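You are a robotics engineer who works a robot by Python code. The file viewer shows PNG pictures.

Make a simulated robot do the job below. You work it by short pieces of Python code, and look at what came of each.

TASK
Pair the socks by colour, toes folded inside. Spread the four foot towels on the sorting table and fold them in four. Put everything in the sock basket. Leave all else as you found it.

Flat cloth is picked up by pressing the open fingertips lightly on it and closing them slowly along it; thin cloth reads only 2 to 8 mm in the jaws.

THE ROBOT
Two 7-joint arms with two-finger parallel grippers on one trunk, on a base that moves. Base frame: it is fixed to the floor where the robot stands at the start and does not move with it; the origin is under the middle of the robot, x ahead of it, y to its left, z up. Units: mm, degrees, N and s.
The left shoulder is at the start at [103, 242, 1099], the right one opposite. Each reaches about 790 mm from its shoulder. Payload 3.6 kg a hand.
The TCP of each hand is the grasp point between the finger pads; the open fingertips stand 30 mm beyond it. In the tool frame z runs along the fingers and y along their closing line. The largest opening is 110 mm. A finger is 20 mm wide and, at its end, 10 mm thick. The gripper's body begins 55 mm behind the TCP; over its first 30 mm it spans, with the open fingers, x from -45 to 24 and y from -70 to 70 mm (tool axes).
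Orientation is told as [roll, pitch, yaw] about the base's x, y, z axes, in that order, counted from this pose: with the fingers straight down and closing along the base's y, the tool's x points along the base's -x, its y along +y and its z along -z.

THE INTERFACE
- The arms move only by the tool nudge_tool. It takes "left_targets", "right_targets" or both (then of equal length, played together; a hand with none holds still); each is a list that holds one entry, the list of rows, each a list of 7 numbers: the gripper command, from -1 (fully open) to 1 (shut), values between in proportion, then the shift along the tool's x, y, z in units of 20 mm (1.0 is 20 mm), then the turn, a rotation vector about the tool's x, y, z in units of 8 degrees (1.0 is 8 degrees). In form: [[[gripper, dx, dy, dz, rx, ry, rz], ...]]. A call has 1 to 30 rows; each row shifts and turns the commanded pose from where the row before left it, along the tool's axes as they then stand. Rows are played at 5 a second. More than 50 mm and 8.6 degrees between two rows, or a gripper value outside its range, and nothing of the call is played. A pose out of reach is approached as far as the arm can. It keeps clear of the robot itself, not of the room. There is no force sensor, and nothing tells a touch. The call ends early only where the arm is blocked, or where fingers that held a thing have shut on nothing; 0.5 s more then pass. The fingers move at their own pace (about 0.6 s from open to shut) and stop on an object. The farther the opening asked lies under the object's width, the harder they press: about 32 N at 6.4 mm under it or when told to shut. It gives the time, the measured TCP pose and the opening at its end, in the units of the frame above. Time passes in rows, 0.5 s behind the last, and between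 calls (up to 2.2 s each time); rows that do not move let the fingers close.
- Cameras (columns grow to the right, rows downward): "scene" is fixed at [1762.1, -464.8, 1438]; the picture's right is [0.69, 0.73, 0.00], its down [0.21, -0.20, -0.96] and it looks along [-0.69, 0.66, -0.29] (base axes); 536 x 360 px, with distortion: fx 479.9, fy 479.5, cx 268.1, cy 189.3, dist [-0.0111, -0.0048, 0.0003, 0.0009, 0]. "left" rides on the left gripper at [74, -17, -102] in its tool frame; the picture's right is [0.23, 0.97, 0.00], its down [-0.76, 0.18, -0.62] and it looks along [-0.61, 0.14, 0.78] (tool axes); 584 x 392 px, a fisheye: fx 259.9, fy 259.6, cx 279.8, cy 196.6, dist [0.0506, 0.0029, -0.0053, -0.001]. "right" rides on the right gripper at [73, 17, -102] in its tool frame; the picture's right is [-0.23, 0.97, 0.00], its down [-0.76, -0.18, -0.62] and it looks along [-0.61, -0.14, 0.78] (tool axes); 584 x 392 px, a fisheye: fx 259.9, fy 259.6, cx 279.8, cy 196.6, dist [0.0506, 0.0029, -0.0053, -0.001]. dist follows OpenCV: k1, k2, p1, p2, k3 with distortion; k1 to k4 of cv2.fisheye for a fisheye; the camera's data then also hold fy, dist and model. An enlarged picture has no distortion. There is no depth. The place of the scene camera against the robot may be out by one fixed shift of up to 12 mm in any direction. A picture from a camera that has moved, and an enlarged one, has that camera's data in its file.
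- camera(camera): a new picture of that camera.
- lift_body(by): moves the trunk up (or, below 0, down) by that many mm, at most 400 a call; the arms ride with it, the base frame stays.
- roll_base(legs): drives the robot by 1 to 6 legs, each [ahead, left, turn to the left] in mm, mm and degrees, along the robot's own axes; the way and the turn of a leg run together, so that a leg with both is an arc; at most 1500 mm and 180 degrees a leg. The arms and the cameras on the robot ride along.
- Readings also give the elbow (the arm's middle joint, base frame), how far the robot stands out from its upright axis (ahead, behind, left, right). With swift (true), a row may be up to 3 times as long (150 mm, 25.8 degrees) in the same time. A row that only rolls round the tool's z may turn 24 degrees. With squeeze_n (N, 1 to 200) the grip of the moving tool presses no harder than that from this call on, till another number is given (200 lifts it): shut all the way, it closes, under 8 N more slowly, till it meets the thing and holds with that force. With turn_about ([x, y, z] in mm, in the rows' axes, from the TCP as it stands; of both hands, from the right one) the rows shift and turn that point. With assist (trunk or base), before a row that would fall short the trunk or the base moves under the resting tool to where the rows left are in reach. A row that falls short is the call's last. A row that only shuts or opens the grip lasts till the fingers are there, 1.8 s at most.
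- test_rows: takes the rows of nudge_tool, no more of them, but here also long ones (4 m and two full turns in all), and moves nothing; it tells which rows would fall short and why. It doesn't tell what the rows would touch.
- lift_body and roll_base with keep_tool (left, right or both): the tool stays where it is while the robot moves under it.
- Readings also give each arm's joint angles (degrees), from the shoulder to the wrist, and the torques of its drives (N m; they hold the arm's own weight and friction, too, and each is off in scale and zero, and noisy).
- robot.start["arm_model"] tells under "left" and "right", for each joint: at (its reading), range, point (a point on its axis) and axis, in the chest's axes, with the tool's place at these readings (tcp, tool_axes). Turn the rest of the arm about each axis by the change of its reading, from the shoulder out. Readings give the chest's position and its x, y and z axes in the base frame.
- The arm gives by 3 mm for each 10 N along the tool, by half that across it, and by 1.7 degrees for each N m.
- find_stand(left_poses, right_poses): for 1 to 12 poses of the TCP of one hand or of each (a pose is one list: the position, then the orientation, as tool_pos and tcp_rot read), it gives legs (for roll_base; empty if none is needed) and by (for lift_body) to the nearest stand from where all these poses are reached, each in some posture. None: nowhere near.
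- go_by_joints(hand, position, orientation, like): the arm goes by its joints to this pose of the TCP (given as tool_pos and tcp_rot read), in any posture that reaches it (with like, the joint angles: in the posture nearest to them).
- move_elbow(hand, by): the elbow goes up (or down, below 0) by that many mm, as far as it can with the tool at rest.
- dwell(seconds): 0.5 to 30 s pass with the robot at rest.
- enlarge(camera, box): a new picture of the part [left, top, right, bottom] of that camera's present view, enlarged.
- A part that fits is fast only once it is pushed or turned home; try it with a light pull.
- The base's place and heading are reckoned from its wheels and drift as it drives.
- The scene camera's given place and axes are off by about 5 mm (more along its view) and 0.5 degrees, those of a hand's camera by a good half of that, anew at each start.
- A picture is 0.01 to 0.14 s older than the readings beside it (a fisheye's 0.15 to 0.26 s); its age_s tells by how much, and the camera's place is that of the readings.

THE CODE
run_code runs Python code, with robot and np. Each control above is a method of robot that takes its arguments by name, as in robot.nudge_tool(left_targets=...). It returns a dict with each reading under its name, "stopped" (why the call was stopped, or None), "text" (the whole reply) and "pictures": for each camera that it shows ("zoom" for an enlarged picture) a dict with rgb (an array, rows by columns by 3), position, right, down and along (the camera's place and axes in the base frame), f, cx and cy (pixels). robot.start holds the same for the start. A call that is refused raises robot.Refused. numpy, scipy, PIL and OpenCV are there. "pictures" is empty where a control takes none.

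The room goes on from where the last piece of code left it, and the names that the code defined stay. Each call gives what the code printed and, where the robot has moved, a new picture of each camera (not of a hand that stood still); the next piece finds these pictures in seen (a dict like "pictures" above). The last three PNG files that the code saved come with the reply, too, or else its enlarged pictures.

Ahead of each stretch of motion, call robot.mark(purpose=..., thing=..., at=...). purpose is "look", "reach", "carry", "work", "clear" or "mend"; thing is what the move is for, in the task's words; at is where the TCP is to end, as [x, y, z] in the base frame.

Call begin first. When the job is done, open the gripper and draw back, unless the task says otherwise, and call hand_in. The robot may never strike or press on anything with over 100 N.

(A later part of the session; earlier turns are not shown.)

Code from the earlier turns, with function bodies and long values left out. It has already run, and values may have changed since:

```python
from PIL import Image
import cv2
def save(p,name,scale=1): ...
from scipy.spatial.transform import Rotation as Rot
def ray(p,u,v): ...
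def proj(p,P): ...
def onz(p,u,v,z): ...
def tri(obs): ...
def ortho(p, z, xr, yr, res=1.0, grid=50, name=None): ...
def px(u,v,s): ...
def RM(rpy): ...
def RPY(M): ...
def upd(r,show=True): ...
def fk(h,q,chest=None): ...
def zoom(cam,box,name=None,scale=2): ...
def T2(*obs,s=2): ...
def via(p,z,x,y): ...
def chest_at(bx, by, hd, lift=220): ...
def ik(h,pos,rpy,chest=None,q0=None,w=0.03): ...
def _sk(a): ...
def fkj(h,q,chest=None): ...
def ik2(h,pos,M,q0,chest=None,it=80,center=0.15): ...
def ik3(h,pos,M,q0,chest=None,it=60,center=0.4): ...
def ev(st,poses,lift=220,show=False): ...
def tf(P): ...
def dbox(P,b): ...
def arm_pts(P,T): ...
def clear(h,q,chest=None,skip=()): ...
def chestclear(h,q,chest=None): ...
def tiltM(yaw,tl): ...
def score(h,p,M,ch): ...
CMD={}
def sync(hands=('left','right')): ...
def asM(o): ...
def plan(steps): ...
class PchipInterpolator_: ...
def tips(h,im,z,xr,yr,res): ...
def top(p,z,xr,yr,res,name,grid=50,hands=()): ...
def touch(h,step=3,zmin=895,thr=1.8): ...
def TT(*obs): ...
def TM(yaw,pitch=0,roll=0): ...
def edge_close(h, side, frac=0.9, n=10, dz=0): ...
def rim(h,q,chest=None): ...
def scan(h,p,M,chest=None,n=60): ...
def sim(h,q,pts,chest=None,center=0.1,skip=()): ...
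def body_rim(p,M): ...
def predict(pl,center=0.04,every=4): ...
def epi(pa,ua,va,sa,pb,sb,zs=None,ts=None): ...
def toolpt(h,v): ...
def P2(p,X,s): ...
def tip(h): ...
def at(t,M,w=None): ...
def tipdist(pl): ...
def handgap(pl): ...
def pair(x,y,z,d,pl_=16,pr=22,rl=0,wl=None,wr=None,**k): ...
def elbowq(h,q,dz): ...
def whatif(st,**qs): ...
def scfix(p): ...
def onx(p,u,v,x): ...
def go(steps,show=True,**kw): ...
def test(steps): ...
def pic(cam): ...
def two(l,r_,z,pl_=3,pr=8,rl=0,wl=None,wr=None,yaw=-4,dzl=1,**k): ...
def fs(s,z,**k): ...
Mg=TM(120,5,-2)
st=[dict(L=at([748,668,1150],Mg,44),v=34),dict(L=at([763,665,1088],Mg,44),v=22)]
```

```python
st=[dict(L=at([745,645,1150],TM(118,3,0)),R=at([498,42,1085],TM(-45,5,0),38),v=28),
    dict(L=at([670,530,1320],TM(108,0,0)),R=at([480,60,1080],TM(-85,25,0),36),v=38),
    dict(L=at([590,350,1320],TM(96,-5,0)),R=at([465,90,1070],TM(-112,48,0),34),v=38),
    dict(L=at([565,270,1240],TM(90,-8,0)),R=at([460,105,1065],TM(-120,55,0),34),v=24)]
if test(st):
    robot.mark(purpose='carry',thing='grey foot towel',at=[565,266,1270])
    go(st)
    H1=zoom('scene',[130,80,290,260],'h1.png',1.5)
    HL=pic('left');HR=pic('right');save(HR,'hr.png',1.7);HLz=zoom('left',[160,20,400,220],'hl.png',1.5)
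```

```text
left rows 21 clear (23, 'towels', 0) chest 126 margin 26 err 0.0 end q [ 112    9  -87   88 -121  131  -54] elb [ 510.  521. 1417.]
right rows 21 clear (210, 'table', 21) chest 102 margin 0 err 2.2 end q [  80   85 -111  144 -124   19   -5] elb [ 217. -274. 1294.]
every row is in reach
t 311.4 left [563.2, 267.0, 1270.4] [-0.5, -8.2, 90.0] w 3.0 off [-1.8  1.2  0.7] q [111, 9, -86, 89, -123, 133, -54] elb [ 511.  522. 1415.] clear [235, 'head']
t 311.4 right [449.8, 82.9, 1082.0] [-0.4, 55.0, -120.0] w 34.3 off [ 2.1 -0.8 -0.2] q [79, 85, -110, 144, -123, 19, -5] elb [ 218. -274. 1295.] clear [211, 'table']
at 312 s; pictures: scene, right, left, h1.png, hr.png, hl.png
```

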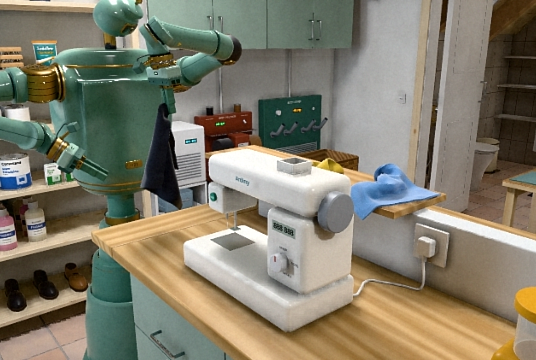

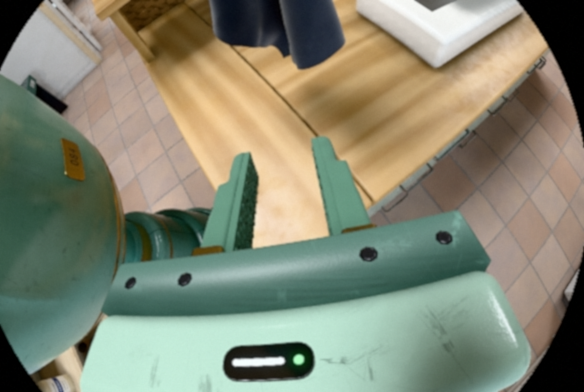

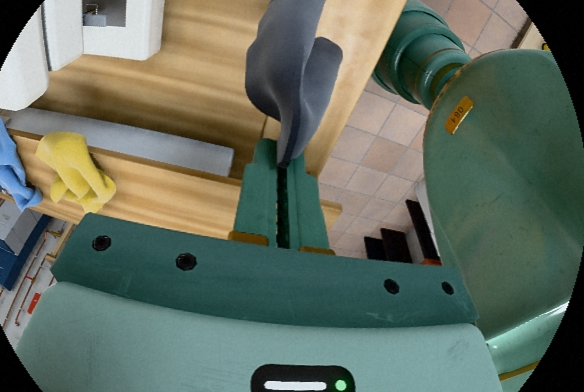

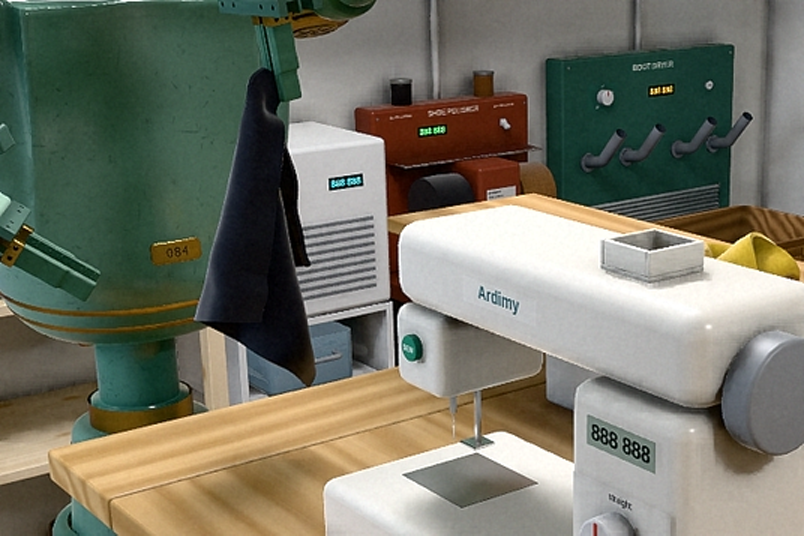

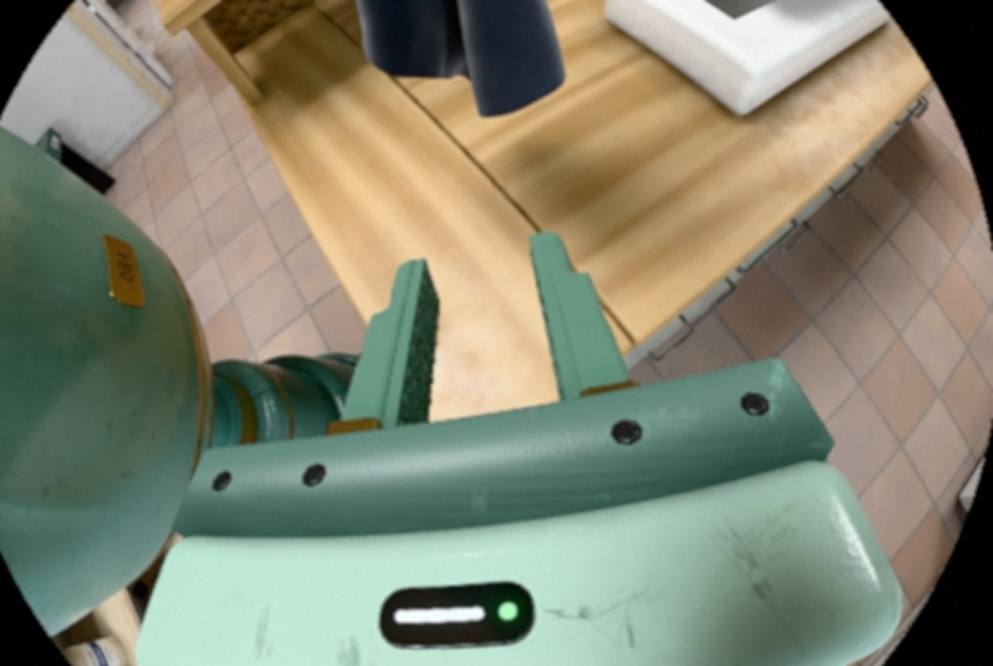

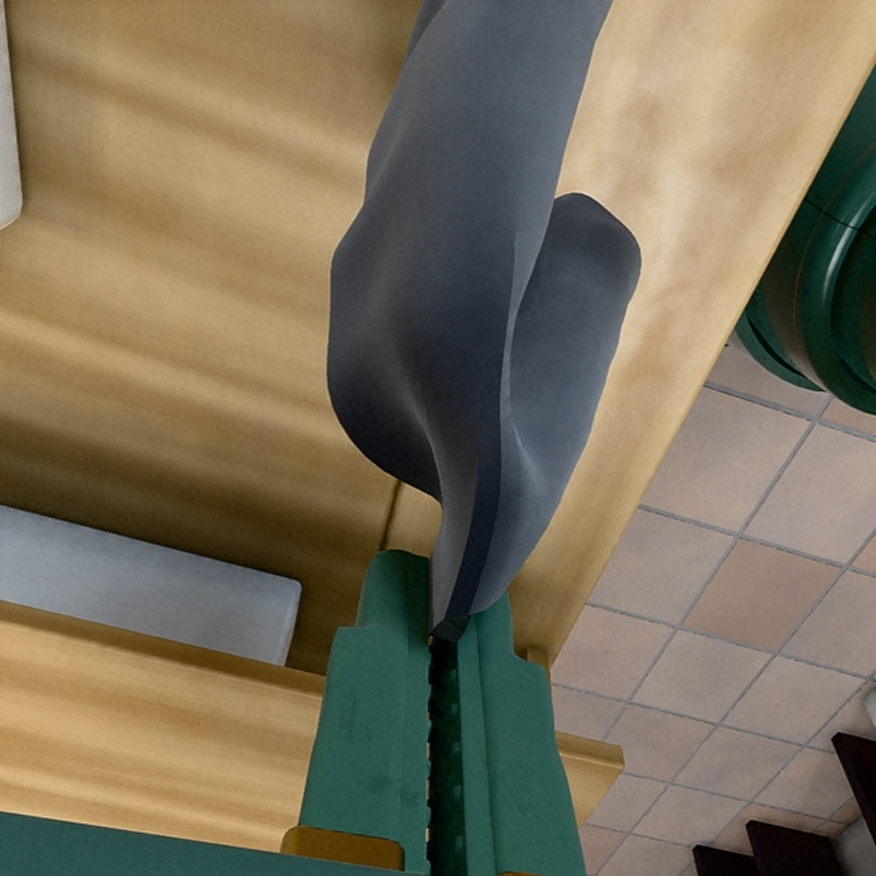

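```python
HRz=zoom('right',[150,0,420,120],'hr.png',1.5)
HLz=zoom('left',[180,0,420,120],'hl.png',1.5)
H2=zoom('scene',[120,95,210,215],'h2.png',2)
for n in ['hr.png','hl.png','h2.png']:
    im=np.array(Image.open(n)).astype(float);Image.fromarray((255*(im/255)**0.6).astype(np.uint8)).save(n)
```

```text
at 316 s; pictures: hr.png, hl.png, h2.png
```

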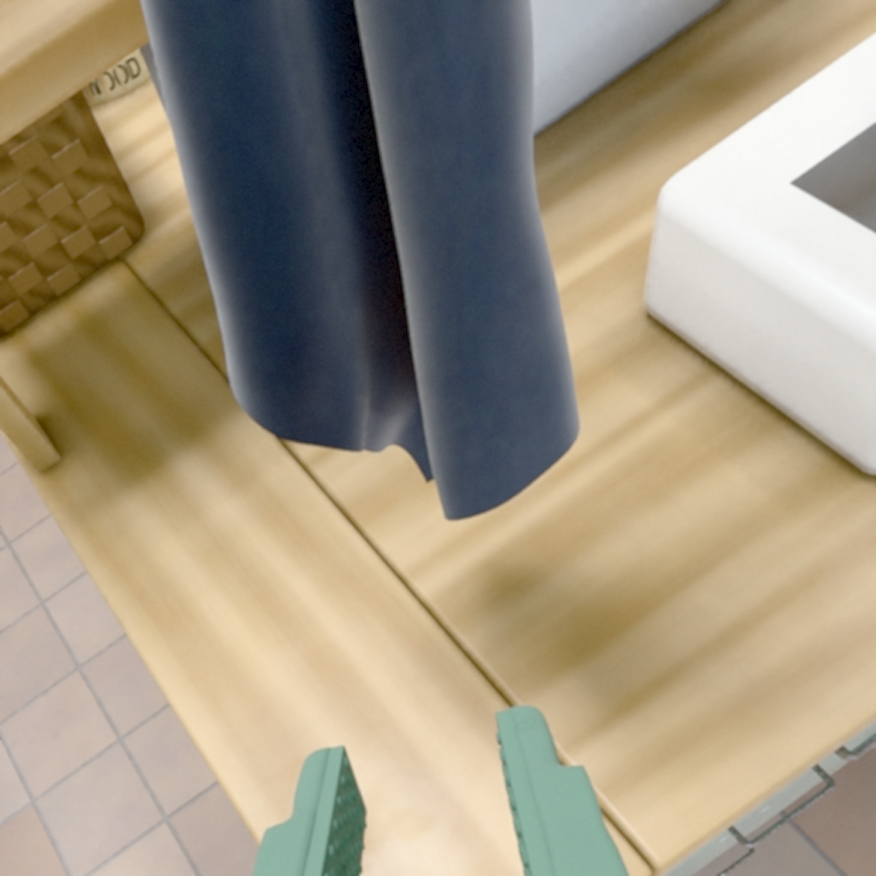

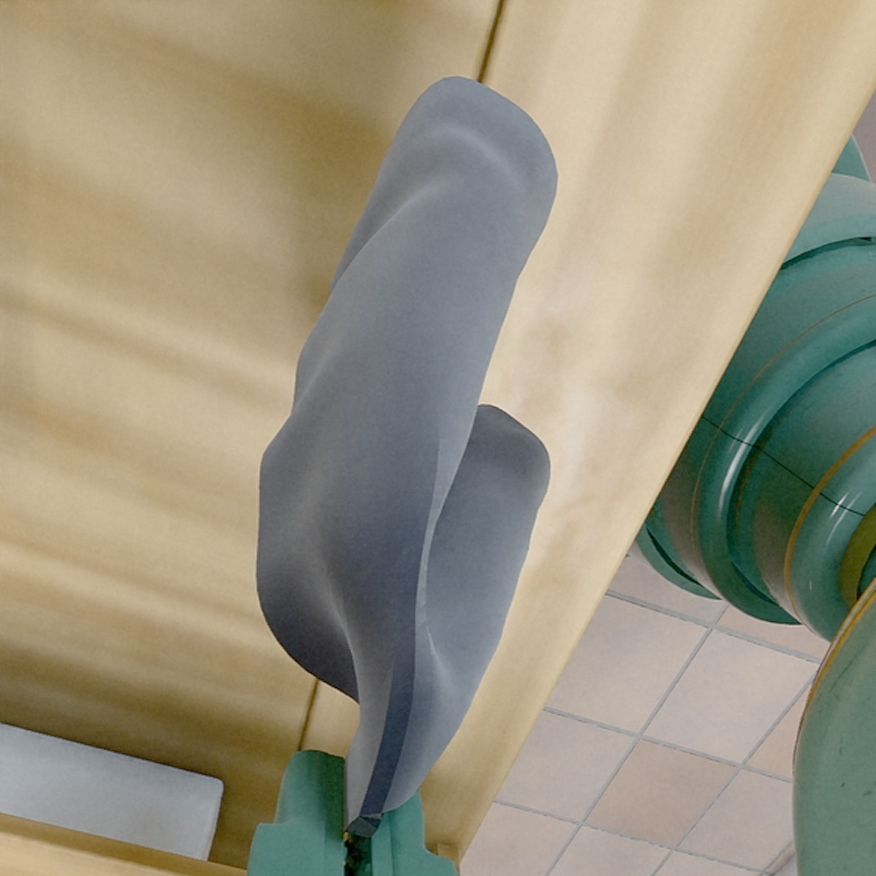

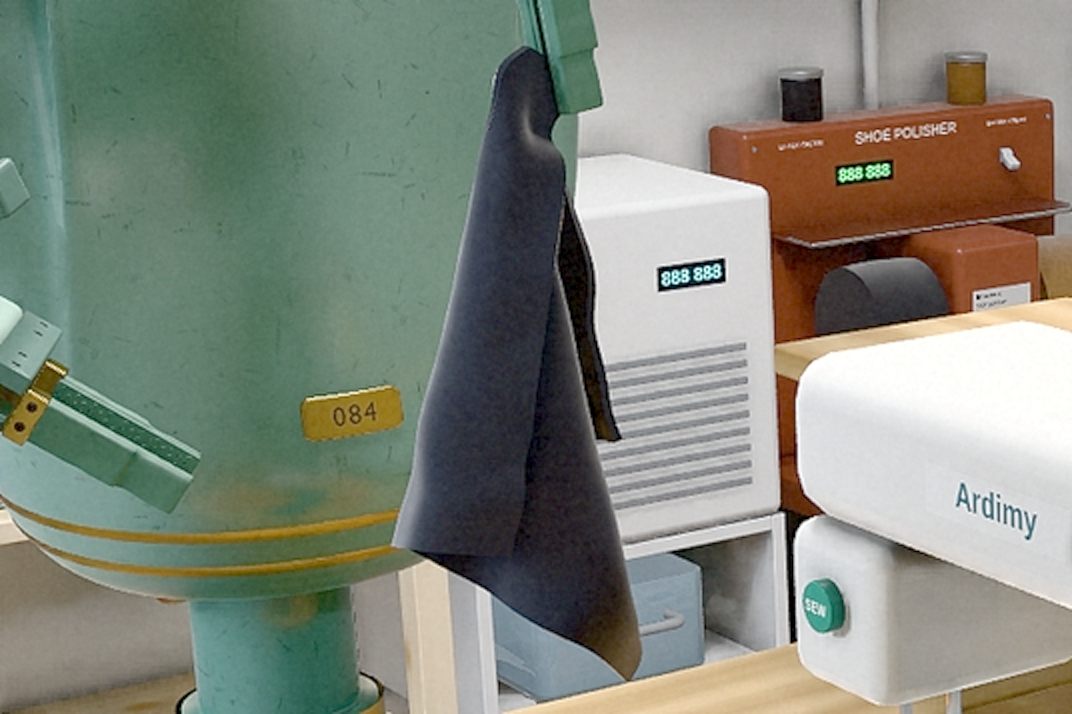

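```python
def epi(p,u,v,s,others,ts,gam=0.6):
    d=ray(p,*px(u,v,s));pts=np.array([p['position']+d*t for t in ts])
    for q,sq,name in others:
        im=cv2.resize(q['rgb'],None,fx=sq,fy=sq,interpolation=cv2.INTER_CUBIC);im=(255*(im/255.)**gam).astype(np.uint8)
        for t,P,uv in zip(ts,pts,proj(q,pts)):
            c=tuple(int(round((a+.5)*sq-.5)) for a in uv);cv2.circle(im,c,2,(255,0,0),-1);cv2.putText(im,'%d'%t,(c[0]+4,c[1]),0,0.35,(255,0,0),1,cv2.LINE_AA)
        Image.fromarray(im).save(name)
    for t,P in zip(ts,pts): print(t,P.round())
H2f=scfix(H2)
print('tip check',(proj(H2f,tip('left'))+.5)*2,(proj(H2f,tip('right'))+.5)*2)
epi(H2f,513,555,2,[(HLz,1.5,'hl.png'),(HRz,1.5,'hr.png')],np.arange(1400,1500,10))
print('roll',TT((H2f,392,545,2),(HLz,470,78,1.5),(HRz,455+12,518+11,1.5)))
print('low',TT((H2f,630,680,2),(HRz,430+12,480+11,1.5)))
```

```text
tip check [568.32049647 106.21746164] [181.09380268 477.11764255]
1400 [ 598.  204. 1035.]
1410 [ 590.  209. 1032.]
1420 [ 581.  214. 1029.]
1430 [ 573.  219. 1026.]
1440 [ 565.  224. 1023.]
1450 [ 556.  228. 1020.]
1460 [ 548.  233. 1018.]
1470 [ 540.  238. 1015.]
1480 [ 532.  243. 1012.]
1490 [ 523.  248. 1009.]
roll (array([ 545. ,  168.2, 1032. ]), [3.5, 19.1, 18.5])
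low (array([576.9, 275.7, 945. ]), [4.1, 4.1])
at 316 s; pictures: hl.png, hr.png
```

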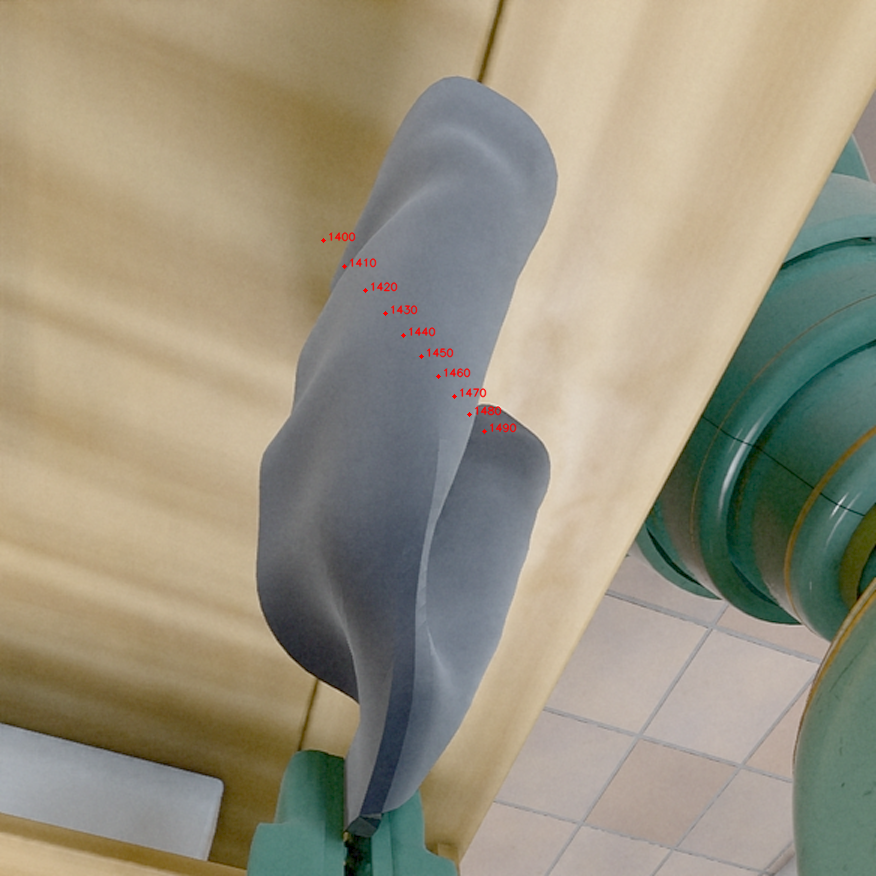

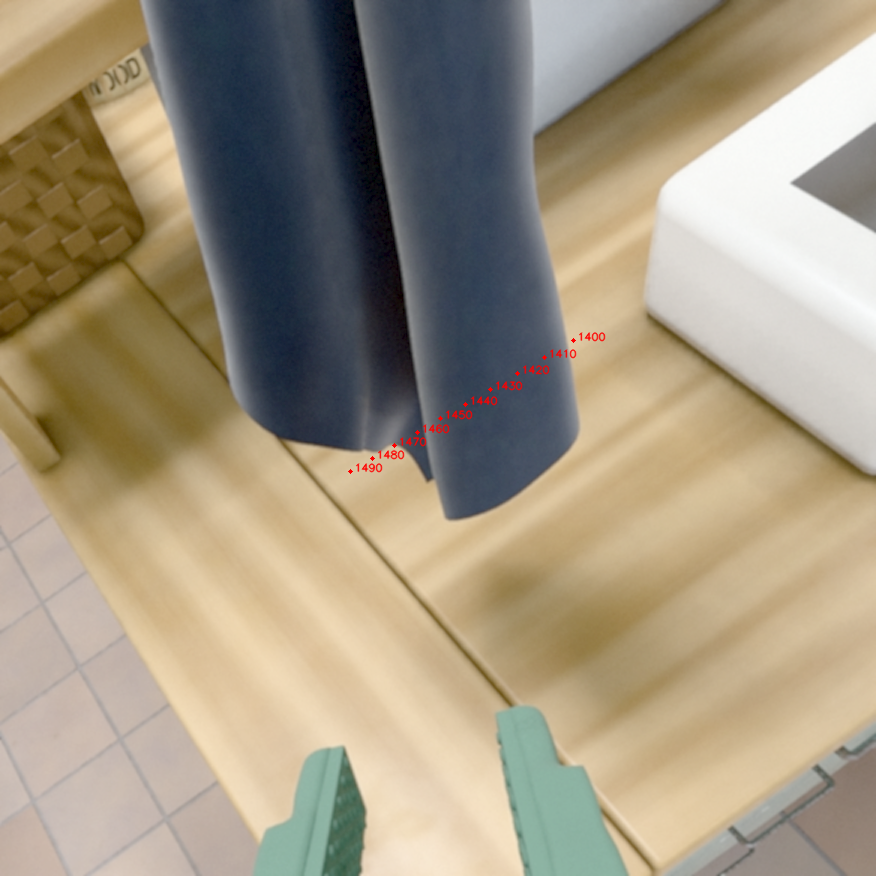

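```python
def gsave(p,name,s=1.5,g=0.55):
    im=cv2.resize(p['rgb'],None,fx=s,fy=s,interpolation=cv2.INTER_CUBIC);Image.fromarray((255*(im/255.)**g).astype(np.uint8)).save(name)
A1=zoom('right',[265,5,345,85]);gsave(A1,'a1.png')
A2=zoom('right',[0,0,584,20]);gsave(A2,'a2.png')
A3=zoom('left',[245,50,335,170]);gsave(A3,'a3.png')
```

```text
at 316 s; pictures: a1.png, a2.png, a3.png
```

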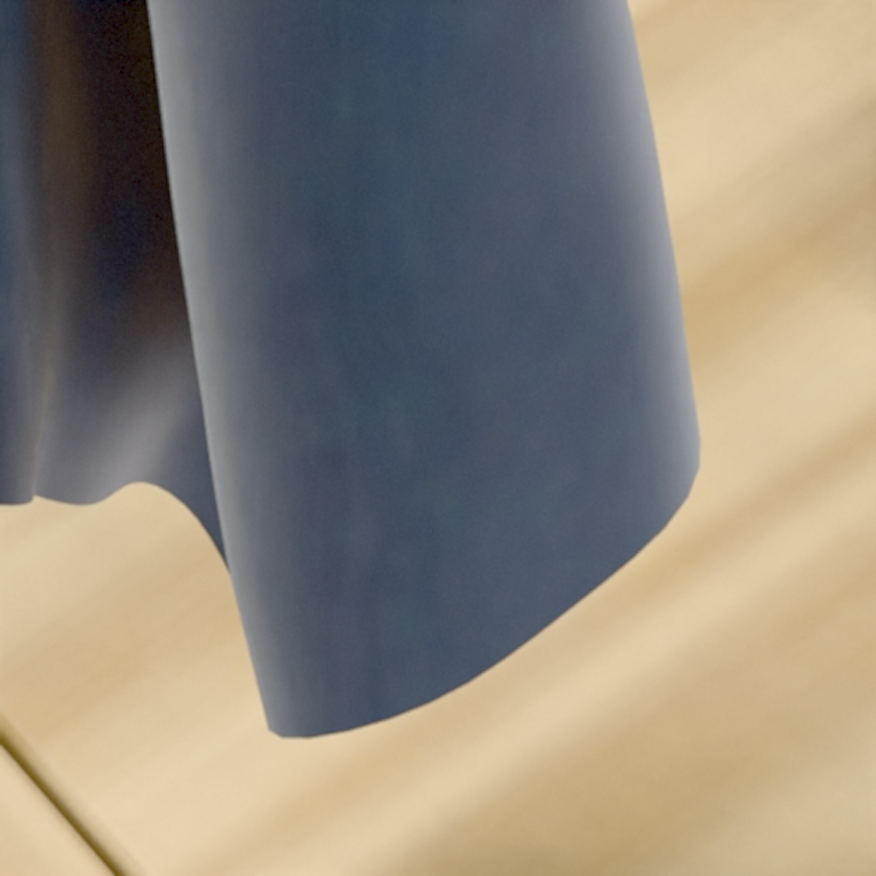

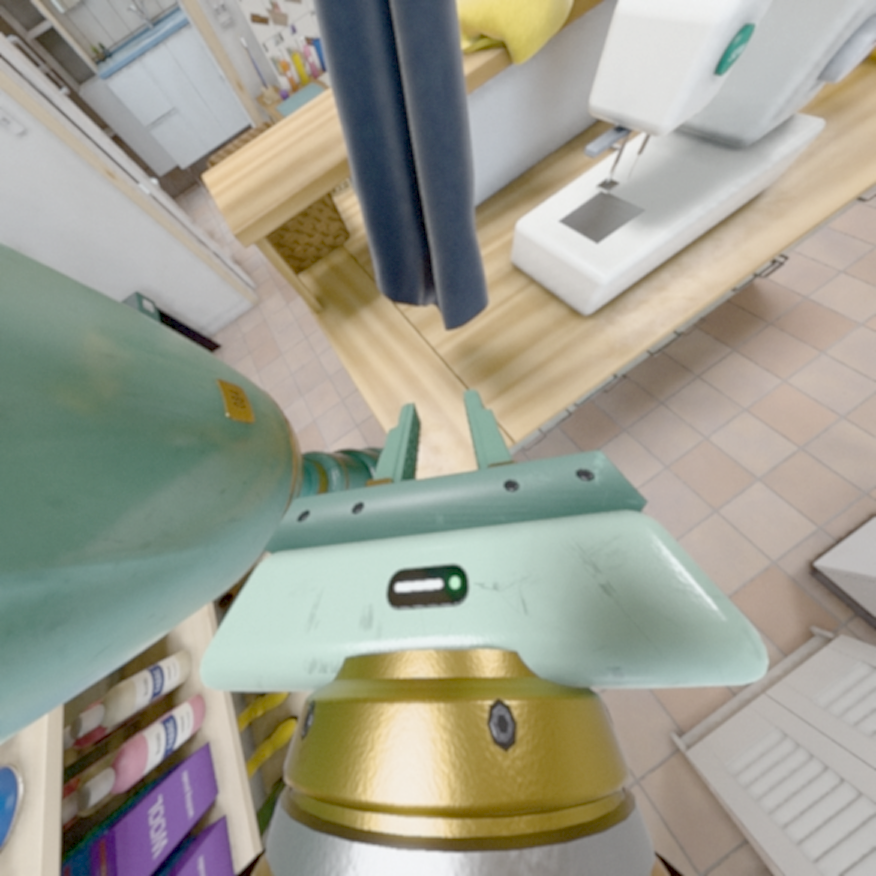

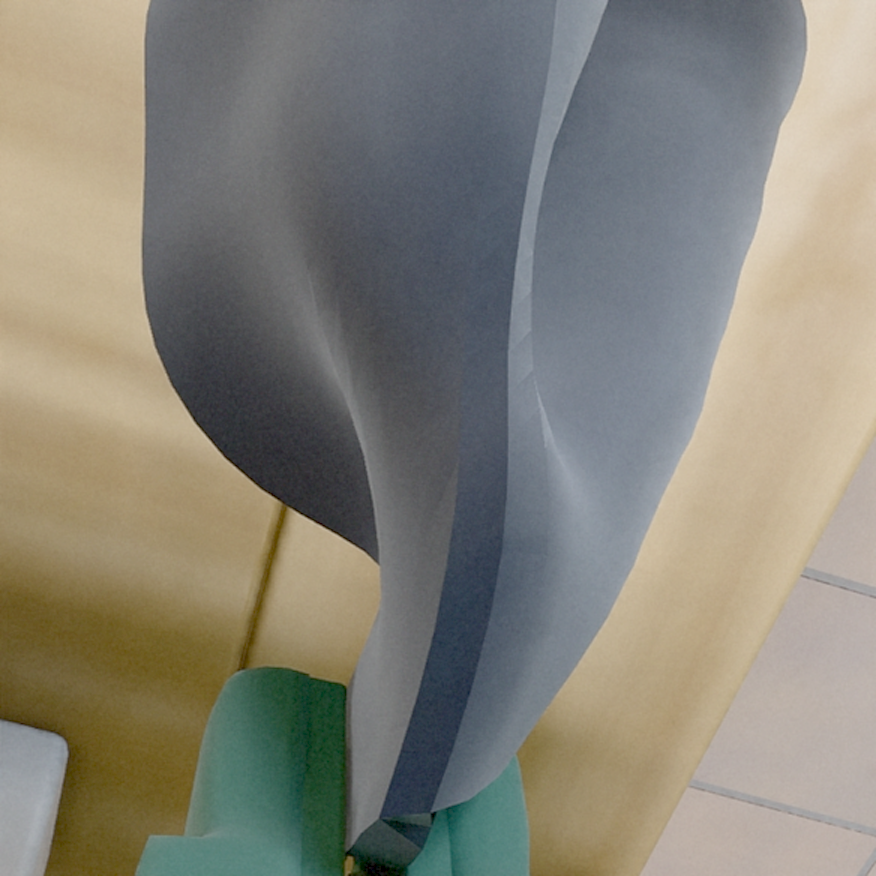

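```python
print('left tip',tip('left'))
epi(H2f,618,438,2,[(HLz,1.5,'hl.png'),(HRz,1.5,'hr.png')],np.arange(1440,1580,15))
for t in np.arange(1440,1580,15):
    P=H2f['position']+ray(H2f,*px(618,438,2))*t;print(t,np.linalg.norm(P-tip('left')).round(),end='; ')
print()
for t in (1410,1420):
    P=H2f['position']+ray(H2f,*px(513,555,2))*t;print(t,np.linalg.norm(P-tip('left')).round())
H3=zoom('scene',[145,115,200,175]);gsave(H3,'h3.png',2,0.5)
```

```text
left tip [ 565.  270. 1240.]
1440 [ 581.  278. 1076.]
1455 [ 568.  285. 1073.]
1470 [ 556.  293. 1069.]
1485 [ 544.  301. 1065.]
1500 [ 532.  309. 1061.]
1515 [ 519.  317. 1058.]
1530 [ 507.  324. 1054.]
1545 [ 495.  332. 1050.]
1560 [ 483.  340. 1046.]
1575 [ 470.  348. 1043.]
1440 165.0; 1455 168.0; 1470 173.0; 1485 179.0; 1500 186.0; 1515 194.0; 1530 202.0; 1545 212.0; 1560 222.0; 1575 232.0; 
1410 218.0
1420 219.0
at 316 s; pictures: hl.png, hr.png, h3.png
```

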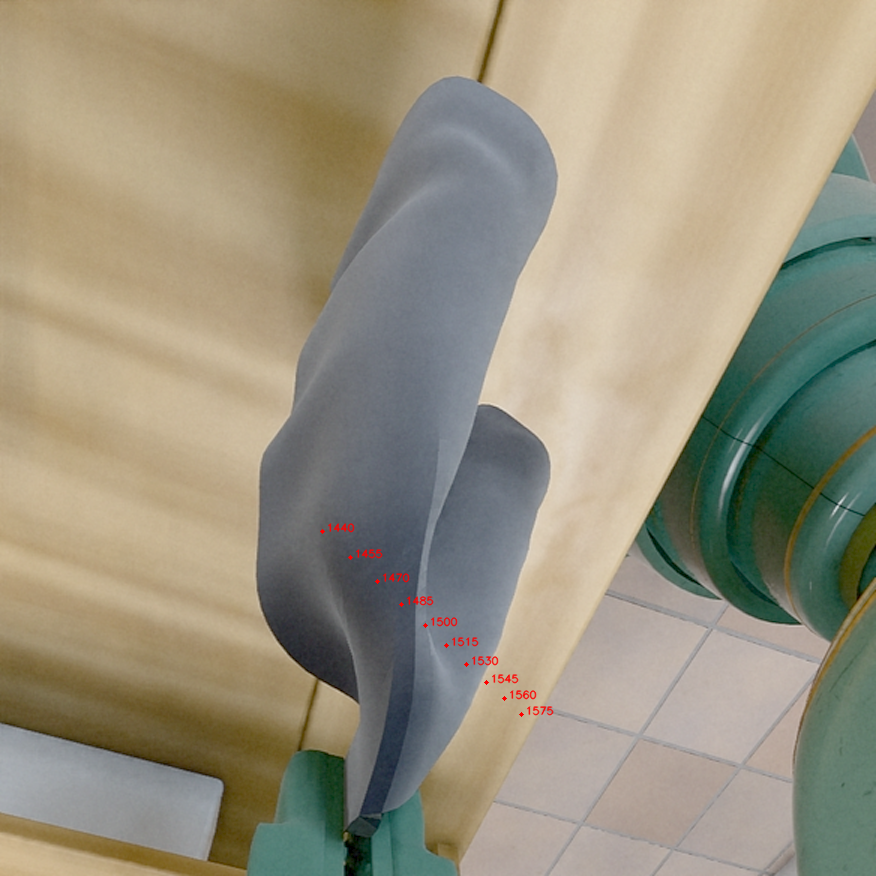

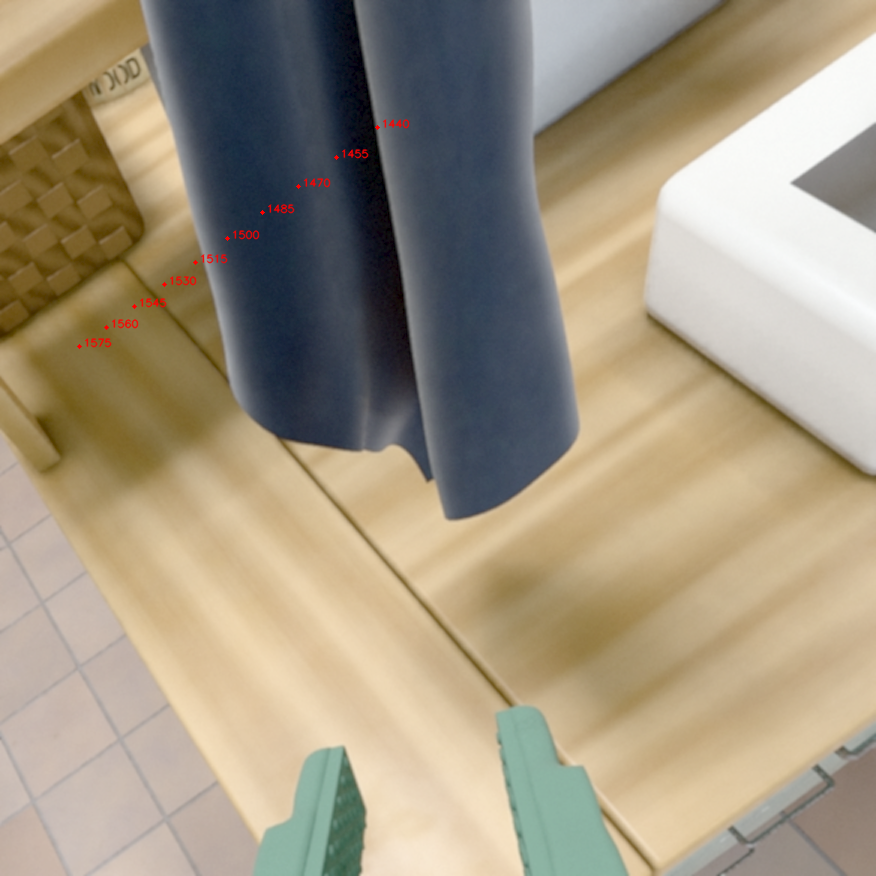

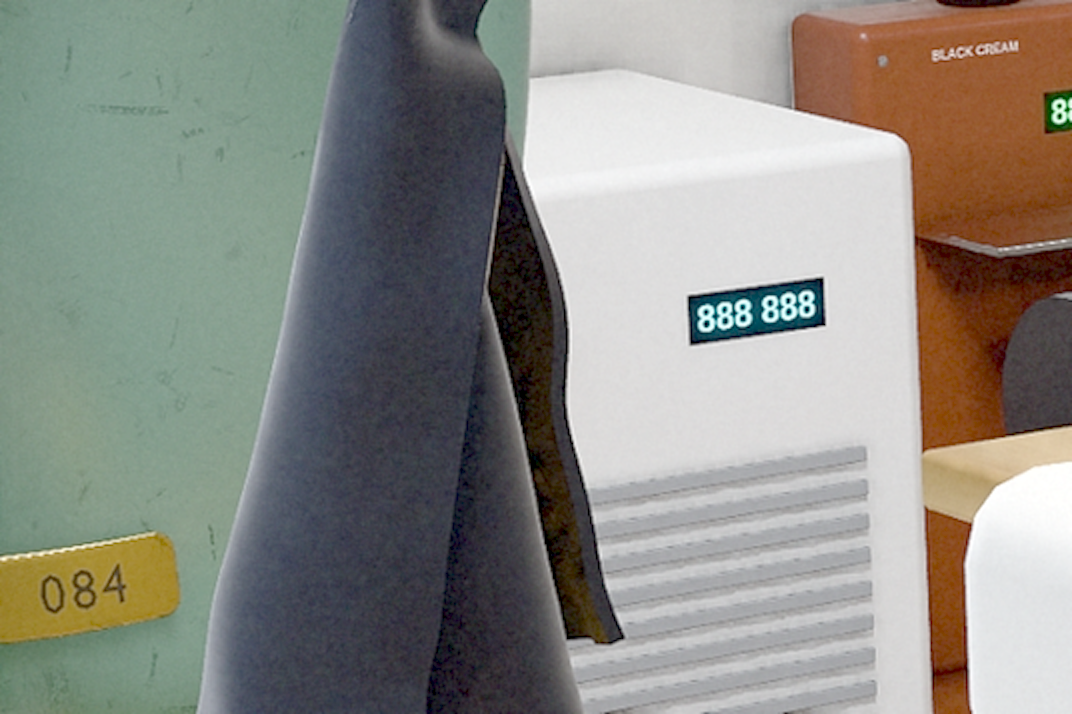

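```python
st=[dict(L=at([563,275,1232],TM(155,-3,0)),va=8),dict(L=at([562,278,1228],TM(222,0,0)),va=8)]
if test(st):
    robot.mark(purpose='work',thing='grey foot towel',at=[562,278,1258])
    go(st)
    H2=zoom('scene',[120,95,210,215]);gsave(H2,'h2.png',2,0.6)
    HRz=zoom('right',[150,0,420,120]);gsave(HRz,'hr.png',1.5,0.6)
    HLz=zoom('left',[180,0,420,160]);gsave(HLz,'hl.png',1.5,0.6)
```

```text
left rows 18 clear (205, 'shelf', 18) chest 127 margin 17 err 0.0 end q [  94   12  -68   96 -146  147   71] elb [ 525.  542. 1336.]
every row is in reach
t 320.3 left [560.5, 279.3, 1258.5] [0.2, 0.3, -138.0] w 2.8 off [-1.5  1.3  0.5] q [99, 14, -73, 97, -134, 137, 78] elb [ 522.  552. 1359.] clear [220, 'shelf']
at 321 s; pictures: scene, left, h2.png, hr.png, hl.png
```

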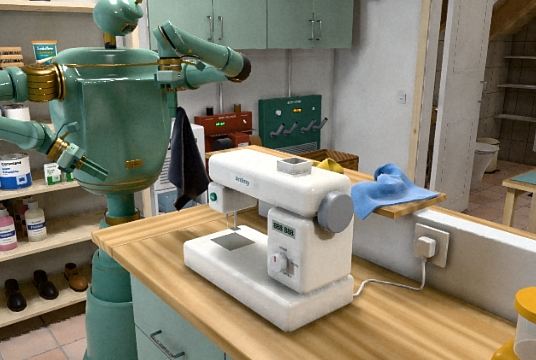

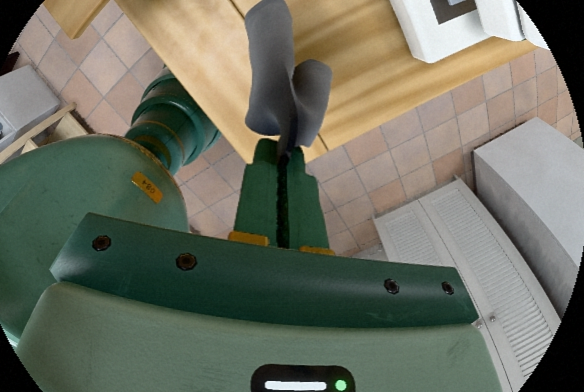

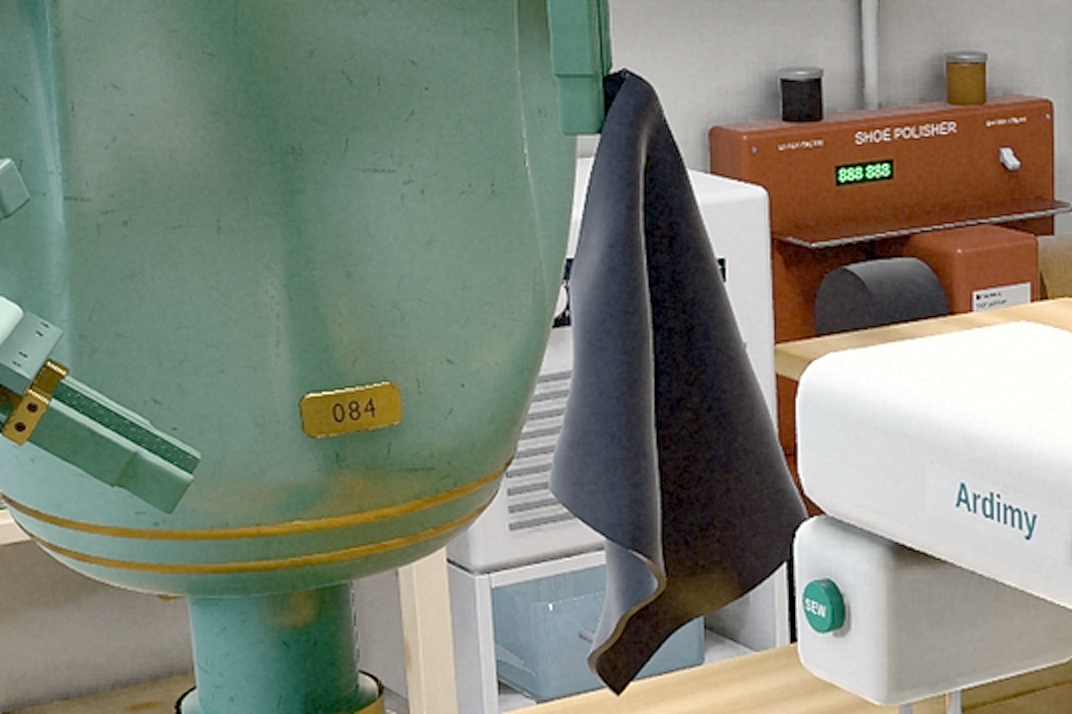

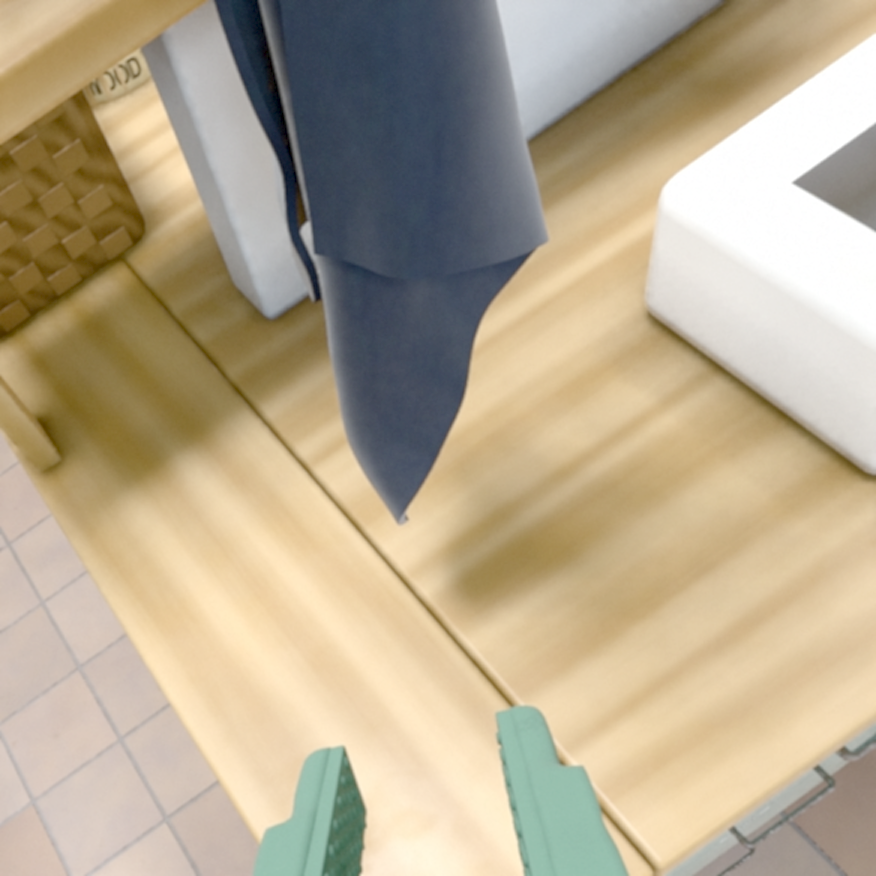

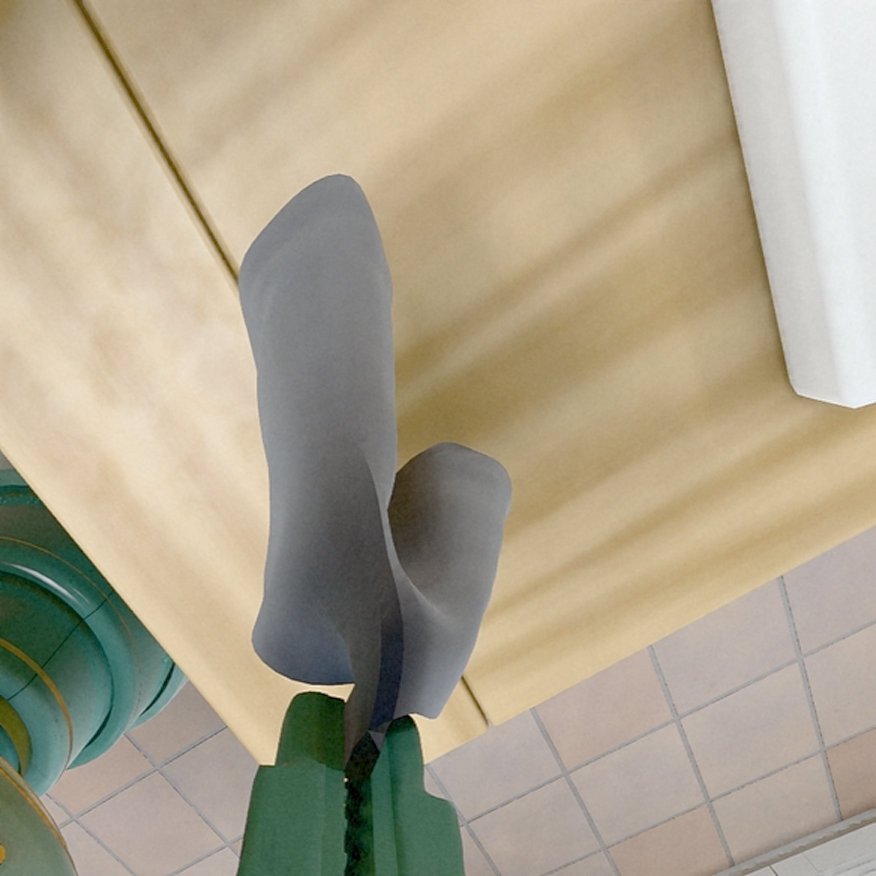

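```python
H2=zoom('scene',[135,95,215,215]);gsave(H2,'h2.png',2,0.5)
HRz=zoom('right',[200,0,330,70]);gsave(HRz,'hr.png',1.5,0.5)
HLz=zoom('left',[215,0,365,160]);gsave(HLz,'hl.png',1.5,0.6)
```

```text
at 323 s; pictures: h2.png, hr.png, hl.png
```

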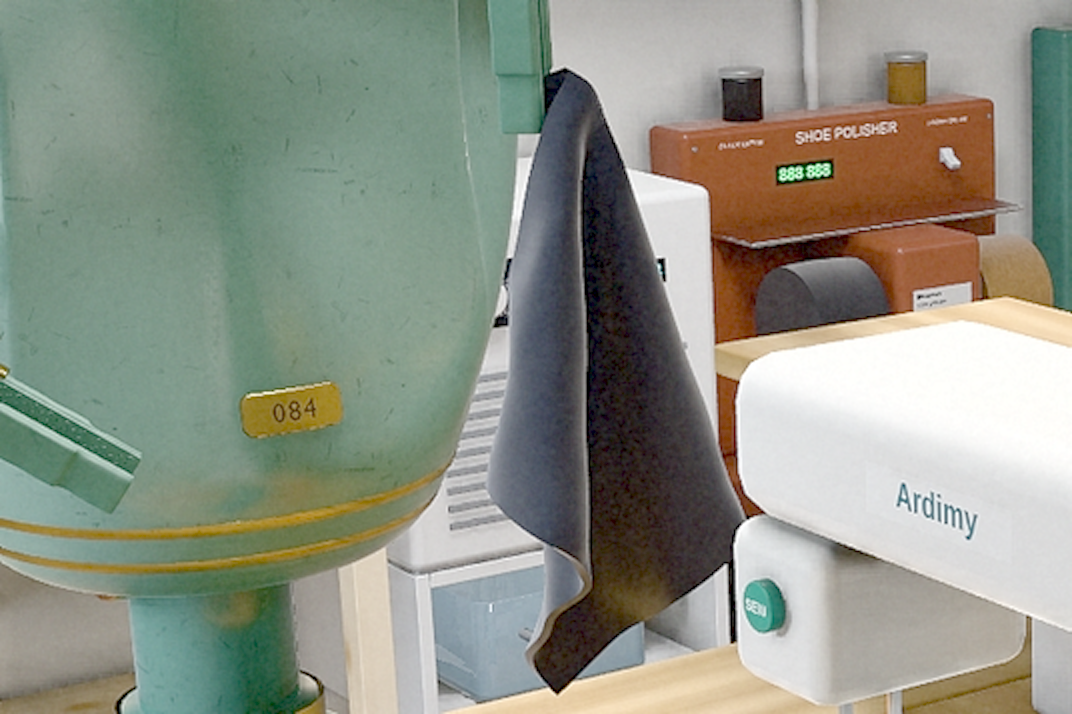

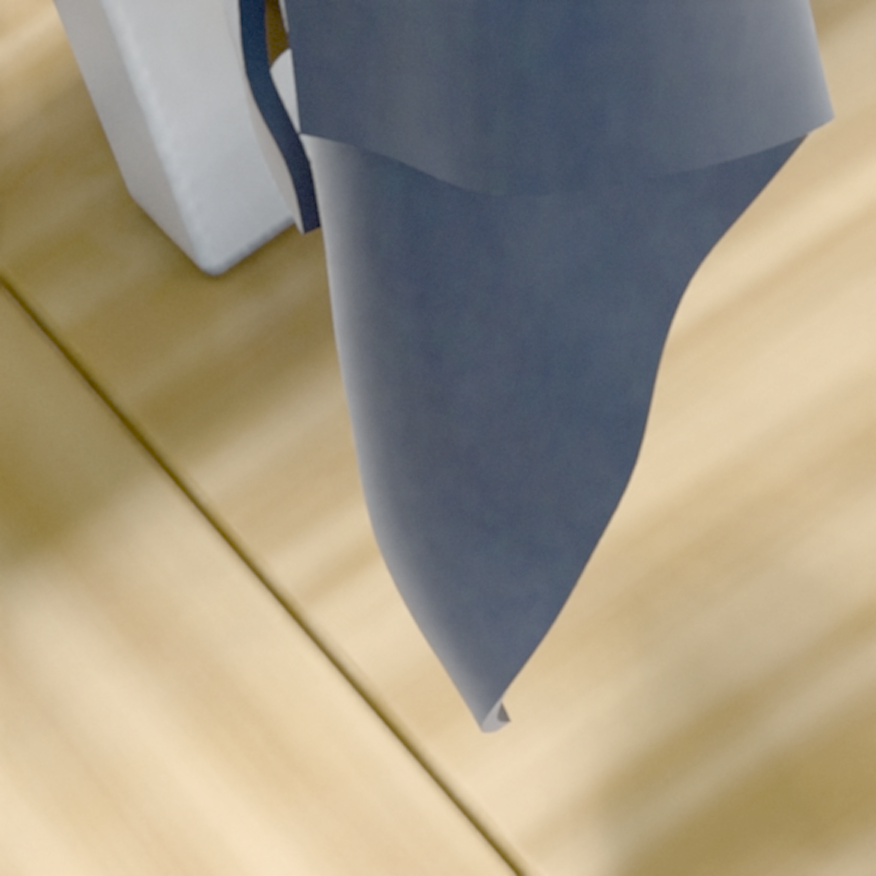

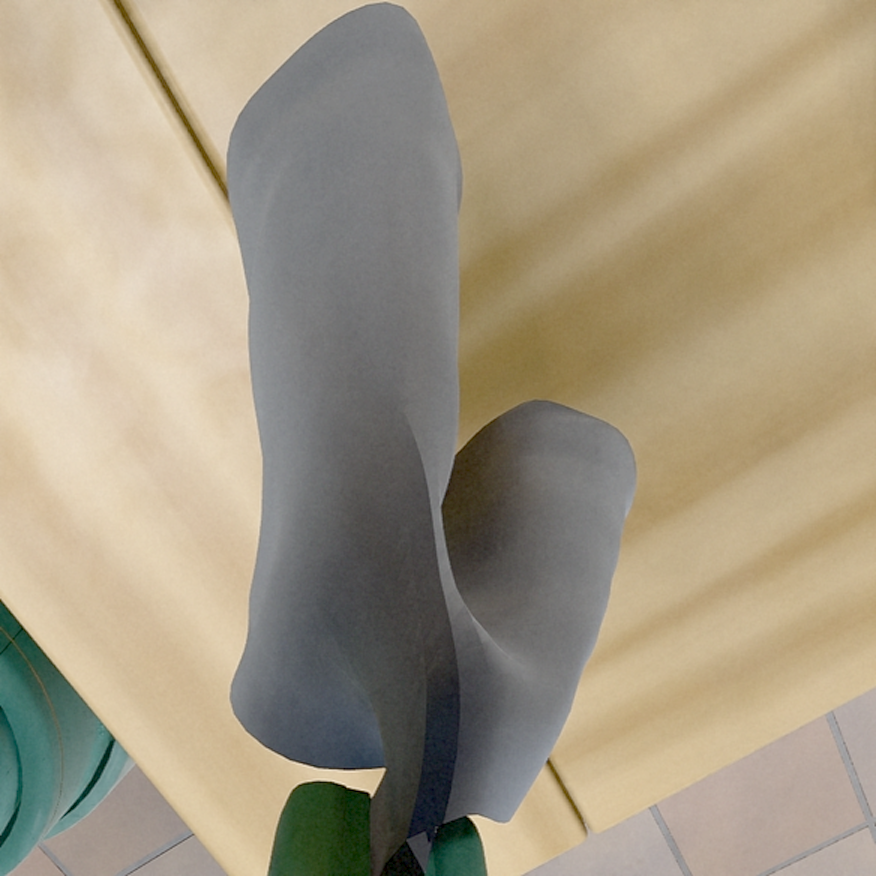

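```python
def moved(p,c0,c1,deg):
    Rz=Rot.from_euler('z',deg,degrees=True).as_matrix();q=dict(p)
    q['position']=Rz@(p['position']-np.array(c0))+np.array(c1)
    for k in('right','down','along'): q[k]=Rz@p[k]
    return q
V=moved(H2f,[563.2,271,1240.7],[560.5,279.3,1228.5],132)
ox,oy=0,0
print('right tips px',(proj(HRz,tip('right'))+.5)*1.5)
A=TT((V,618,438,2),(HRz,300,133,1.5));D=TT((V,513,555,2),(HRz,305,232,1.5));print('A',A,'D',D)
H2n=scfix(H2)
print('low',TT((H2n,557,692,2),(HRz,510,720,1.5)),TT((V,630,680,2),(HRz,485,730,1.5)))
print('front bulge',TT((H2n,489,490,2),(HRz,500,195,1.5)),'side',TT((H2n,570,560,2),(HRz,833,120,1.5)))
print((proj(H2n,A[0])+.5)*2,(proj(H2n,D[0])+.5)*2,(proj(HLz,A[0])+.5)*1.5,(proj(HLz,D[0])+.5)*1.5)
```

```text
right tips px [ 526.81831236 1261.45151166]
A (array([ 545.5,  276.2, 1060.7]), [0.5, 0.5]) D (array([ 578.2,  342.7, 1013.8]), [12.2, 12.2])
low (array([555.7, 283.4, 933.9]), [0.7, 0.7]) (array([547.2, 282.7, 935.5]), [1.6, 1.6])
front bulge (array([ 561.4,  248.9, 1052.4]), [1.5, 1.5]) side (array([ 626.2,  251.3, 1028.8]), [0.1, 0.1])
[519.37625467 455.9788641 ] [669.38964329 532.43882687] [338.79783207 585.07719543] [292.12296584 233.15553154]
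at 323 s; pictures: none, as the robot has not moved
```

```python
ax=np.array([590,250,1240.]);Dp=ax+Rot.from_euler('z',36,degrees=True).apply([17,63,-214]);print(Dp)
Mr=TM(-123,64,0)
pre=Dp-Mr[:,2]*75+[0,0,8]
st=[dict(L=at(ax,TM(258,0,0)),R=at(pre,Mr,44),v=22,va=5)]
if test(st+[dict(R=at(Dp+Mr[:,2]*20+[0,0,15],Mr,44))]):
    robot.mark(purpose='reach',thing='second corner of the grey foot towel',at=(Dp-Mr[:,2]*10).round().tolist())
    go(st)
```

```text
[ 566.72281801  310.96041993 1026.        ]
left rows 11 clear (214, 'head', 8) chest 134 margin 24 err 0.0 end q [ 100    7  -73   84 -138  139  106] elb [ 522.  515. 1366.]
right rows 11 clear (157, 'table', 11) chest 77 margin 0 err 0.3 end q [  33   27  -61  117 -164   49   -1] elb [ 333.  -90. 1074.]
every row is in reach
t 326.0 left [588.5, 250.8, 1270.7] [0.5, 0.3, -102.2] w 2.8 off [-1.5  0.8  0.7] q [101, 8, -73, 85, -137, 139, 107] elb [ 522.  517. 1368.] clear [217, 'head']
t 326.0 right [515.5, 232.9, 1081.0] [-0.8, 63.9, -123.7] w 44.4 off [0.2 1.1 1. ] q [38, 46, -66, 134, -164, 46, 13] elb [ 316. -178. 1132.] clear [197, 'table']
at 326 s; pictures: scene, right, left
```

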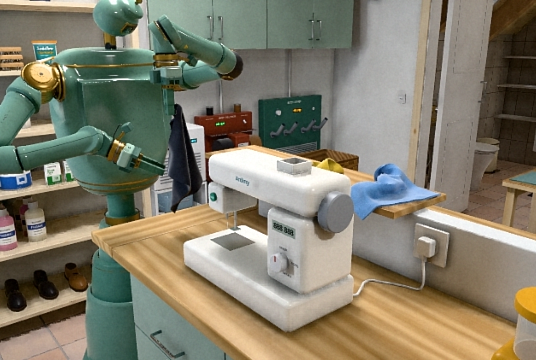

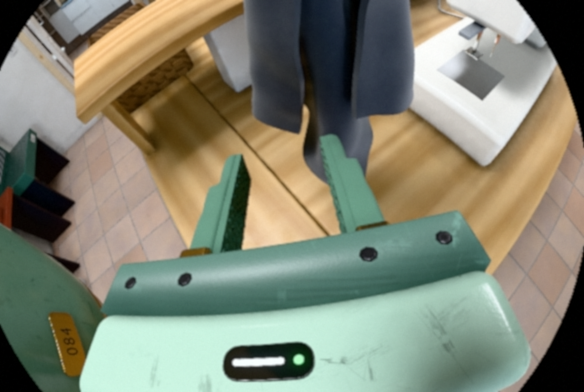

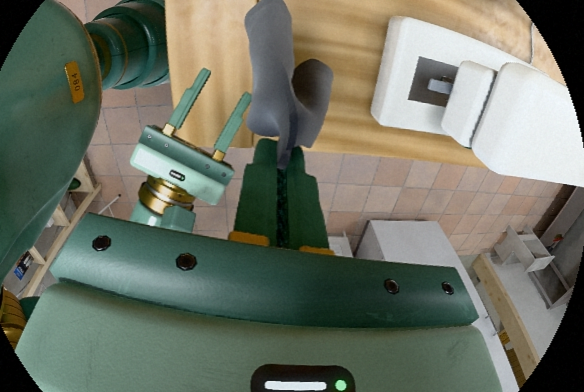

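```python
HRp=HRz
HRz=zoom('right',[200,40,400,220]);gsave(HRz,'hr.png',1.5,0.6)
HLz=zoom('left',[160,0,340,170]);gsave(HLz,'hl.png',1.5,0.6)
H2=zoom('scene',[135,95,215,215]);gsave(H2,'h2.png',2,0.5)
print('right tip in left cam',(proj(HLz,[toolpt('right',[10,22,30]),toolpt('right',[10,-22,30])])+.5)*1.5)
print('right tip in right cam',(proj(HRz,[toolpt('right',[10,22,30]),toolpt('right',[10,-22,30])])+.5)*1.5)
```

```text
right tip in left cam [[455.61799477 546.86291091]
 [310.10879385 450.21367962]]
right tip in right cam [[469.40126633 501.60768306]
 [184.7933825  562.94965116]]
at 327 s; pictures: hr.png, hl.png, h2.png
```

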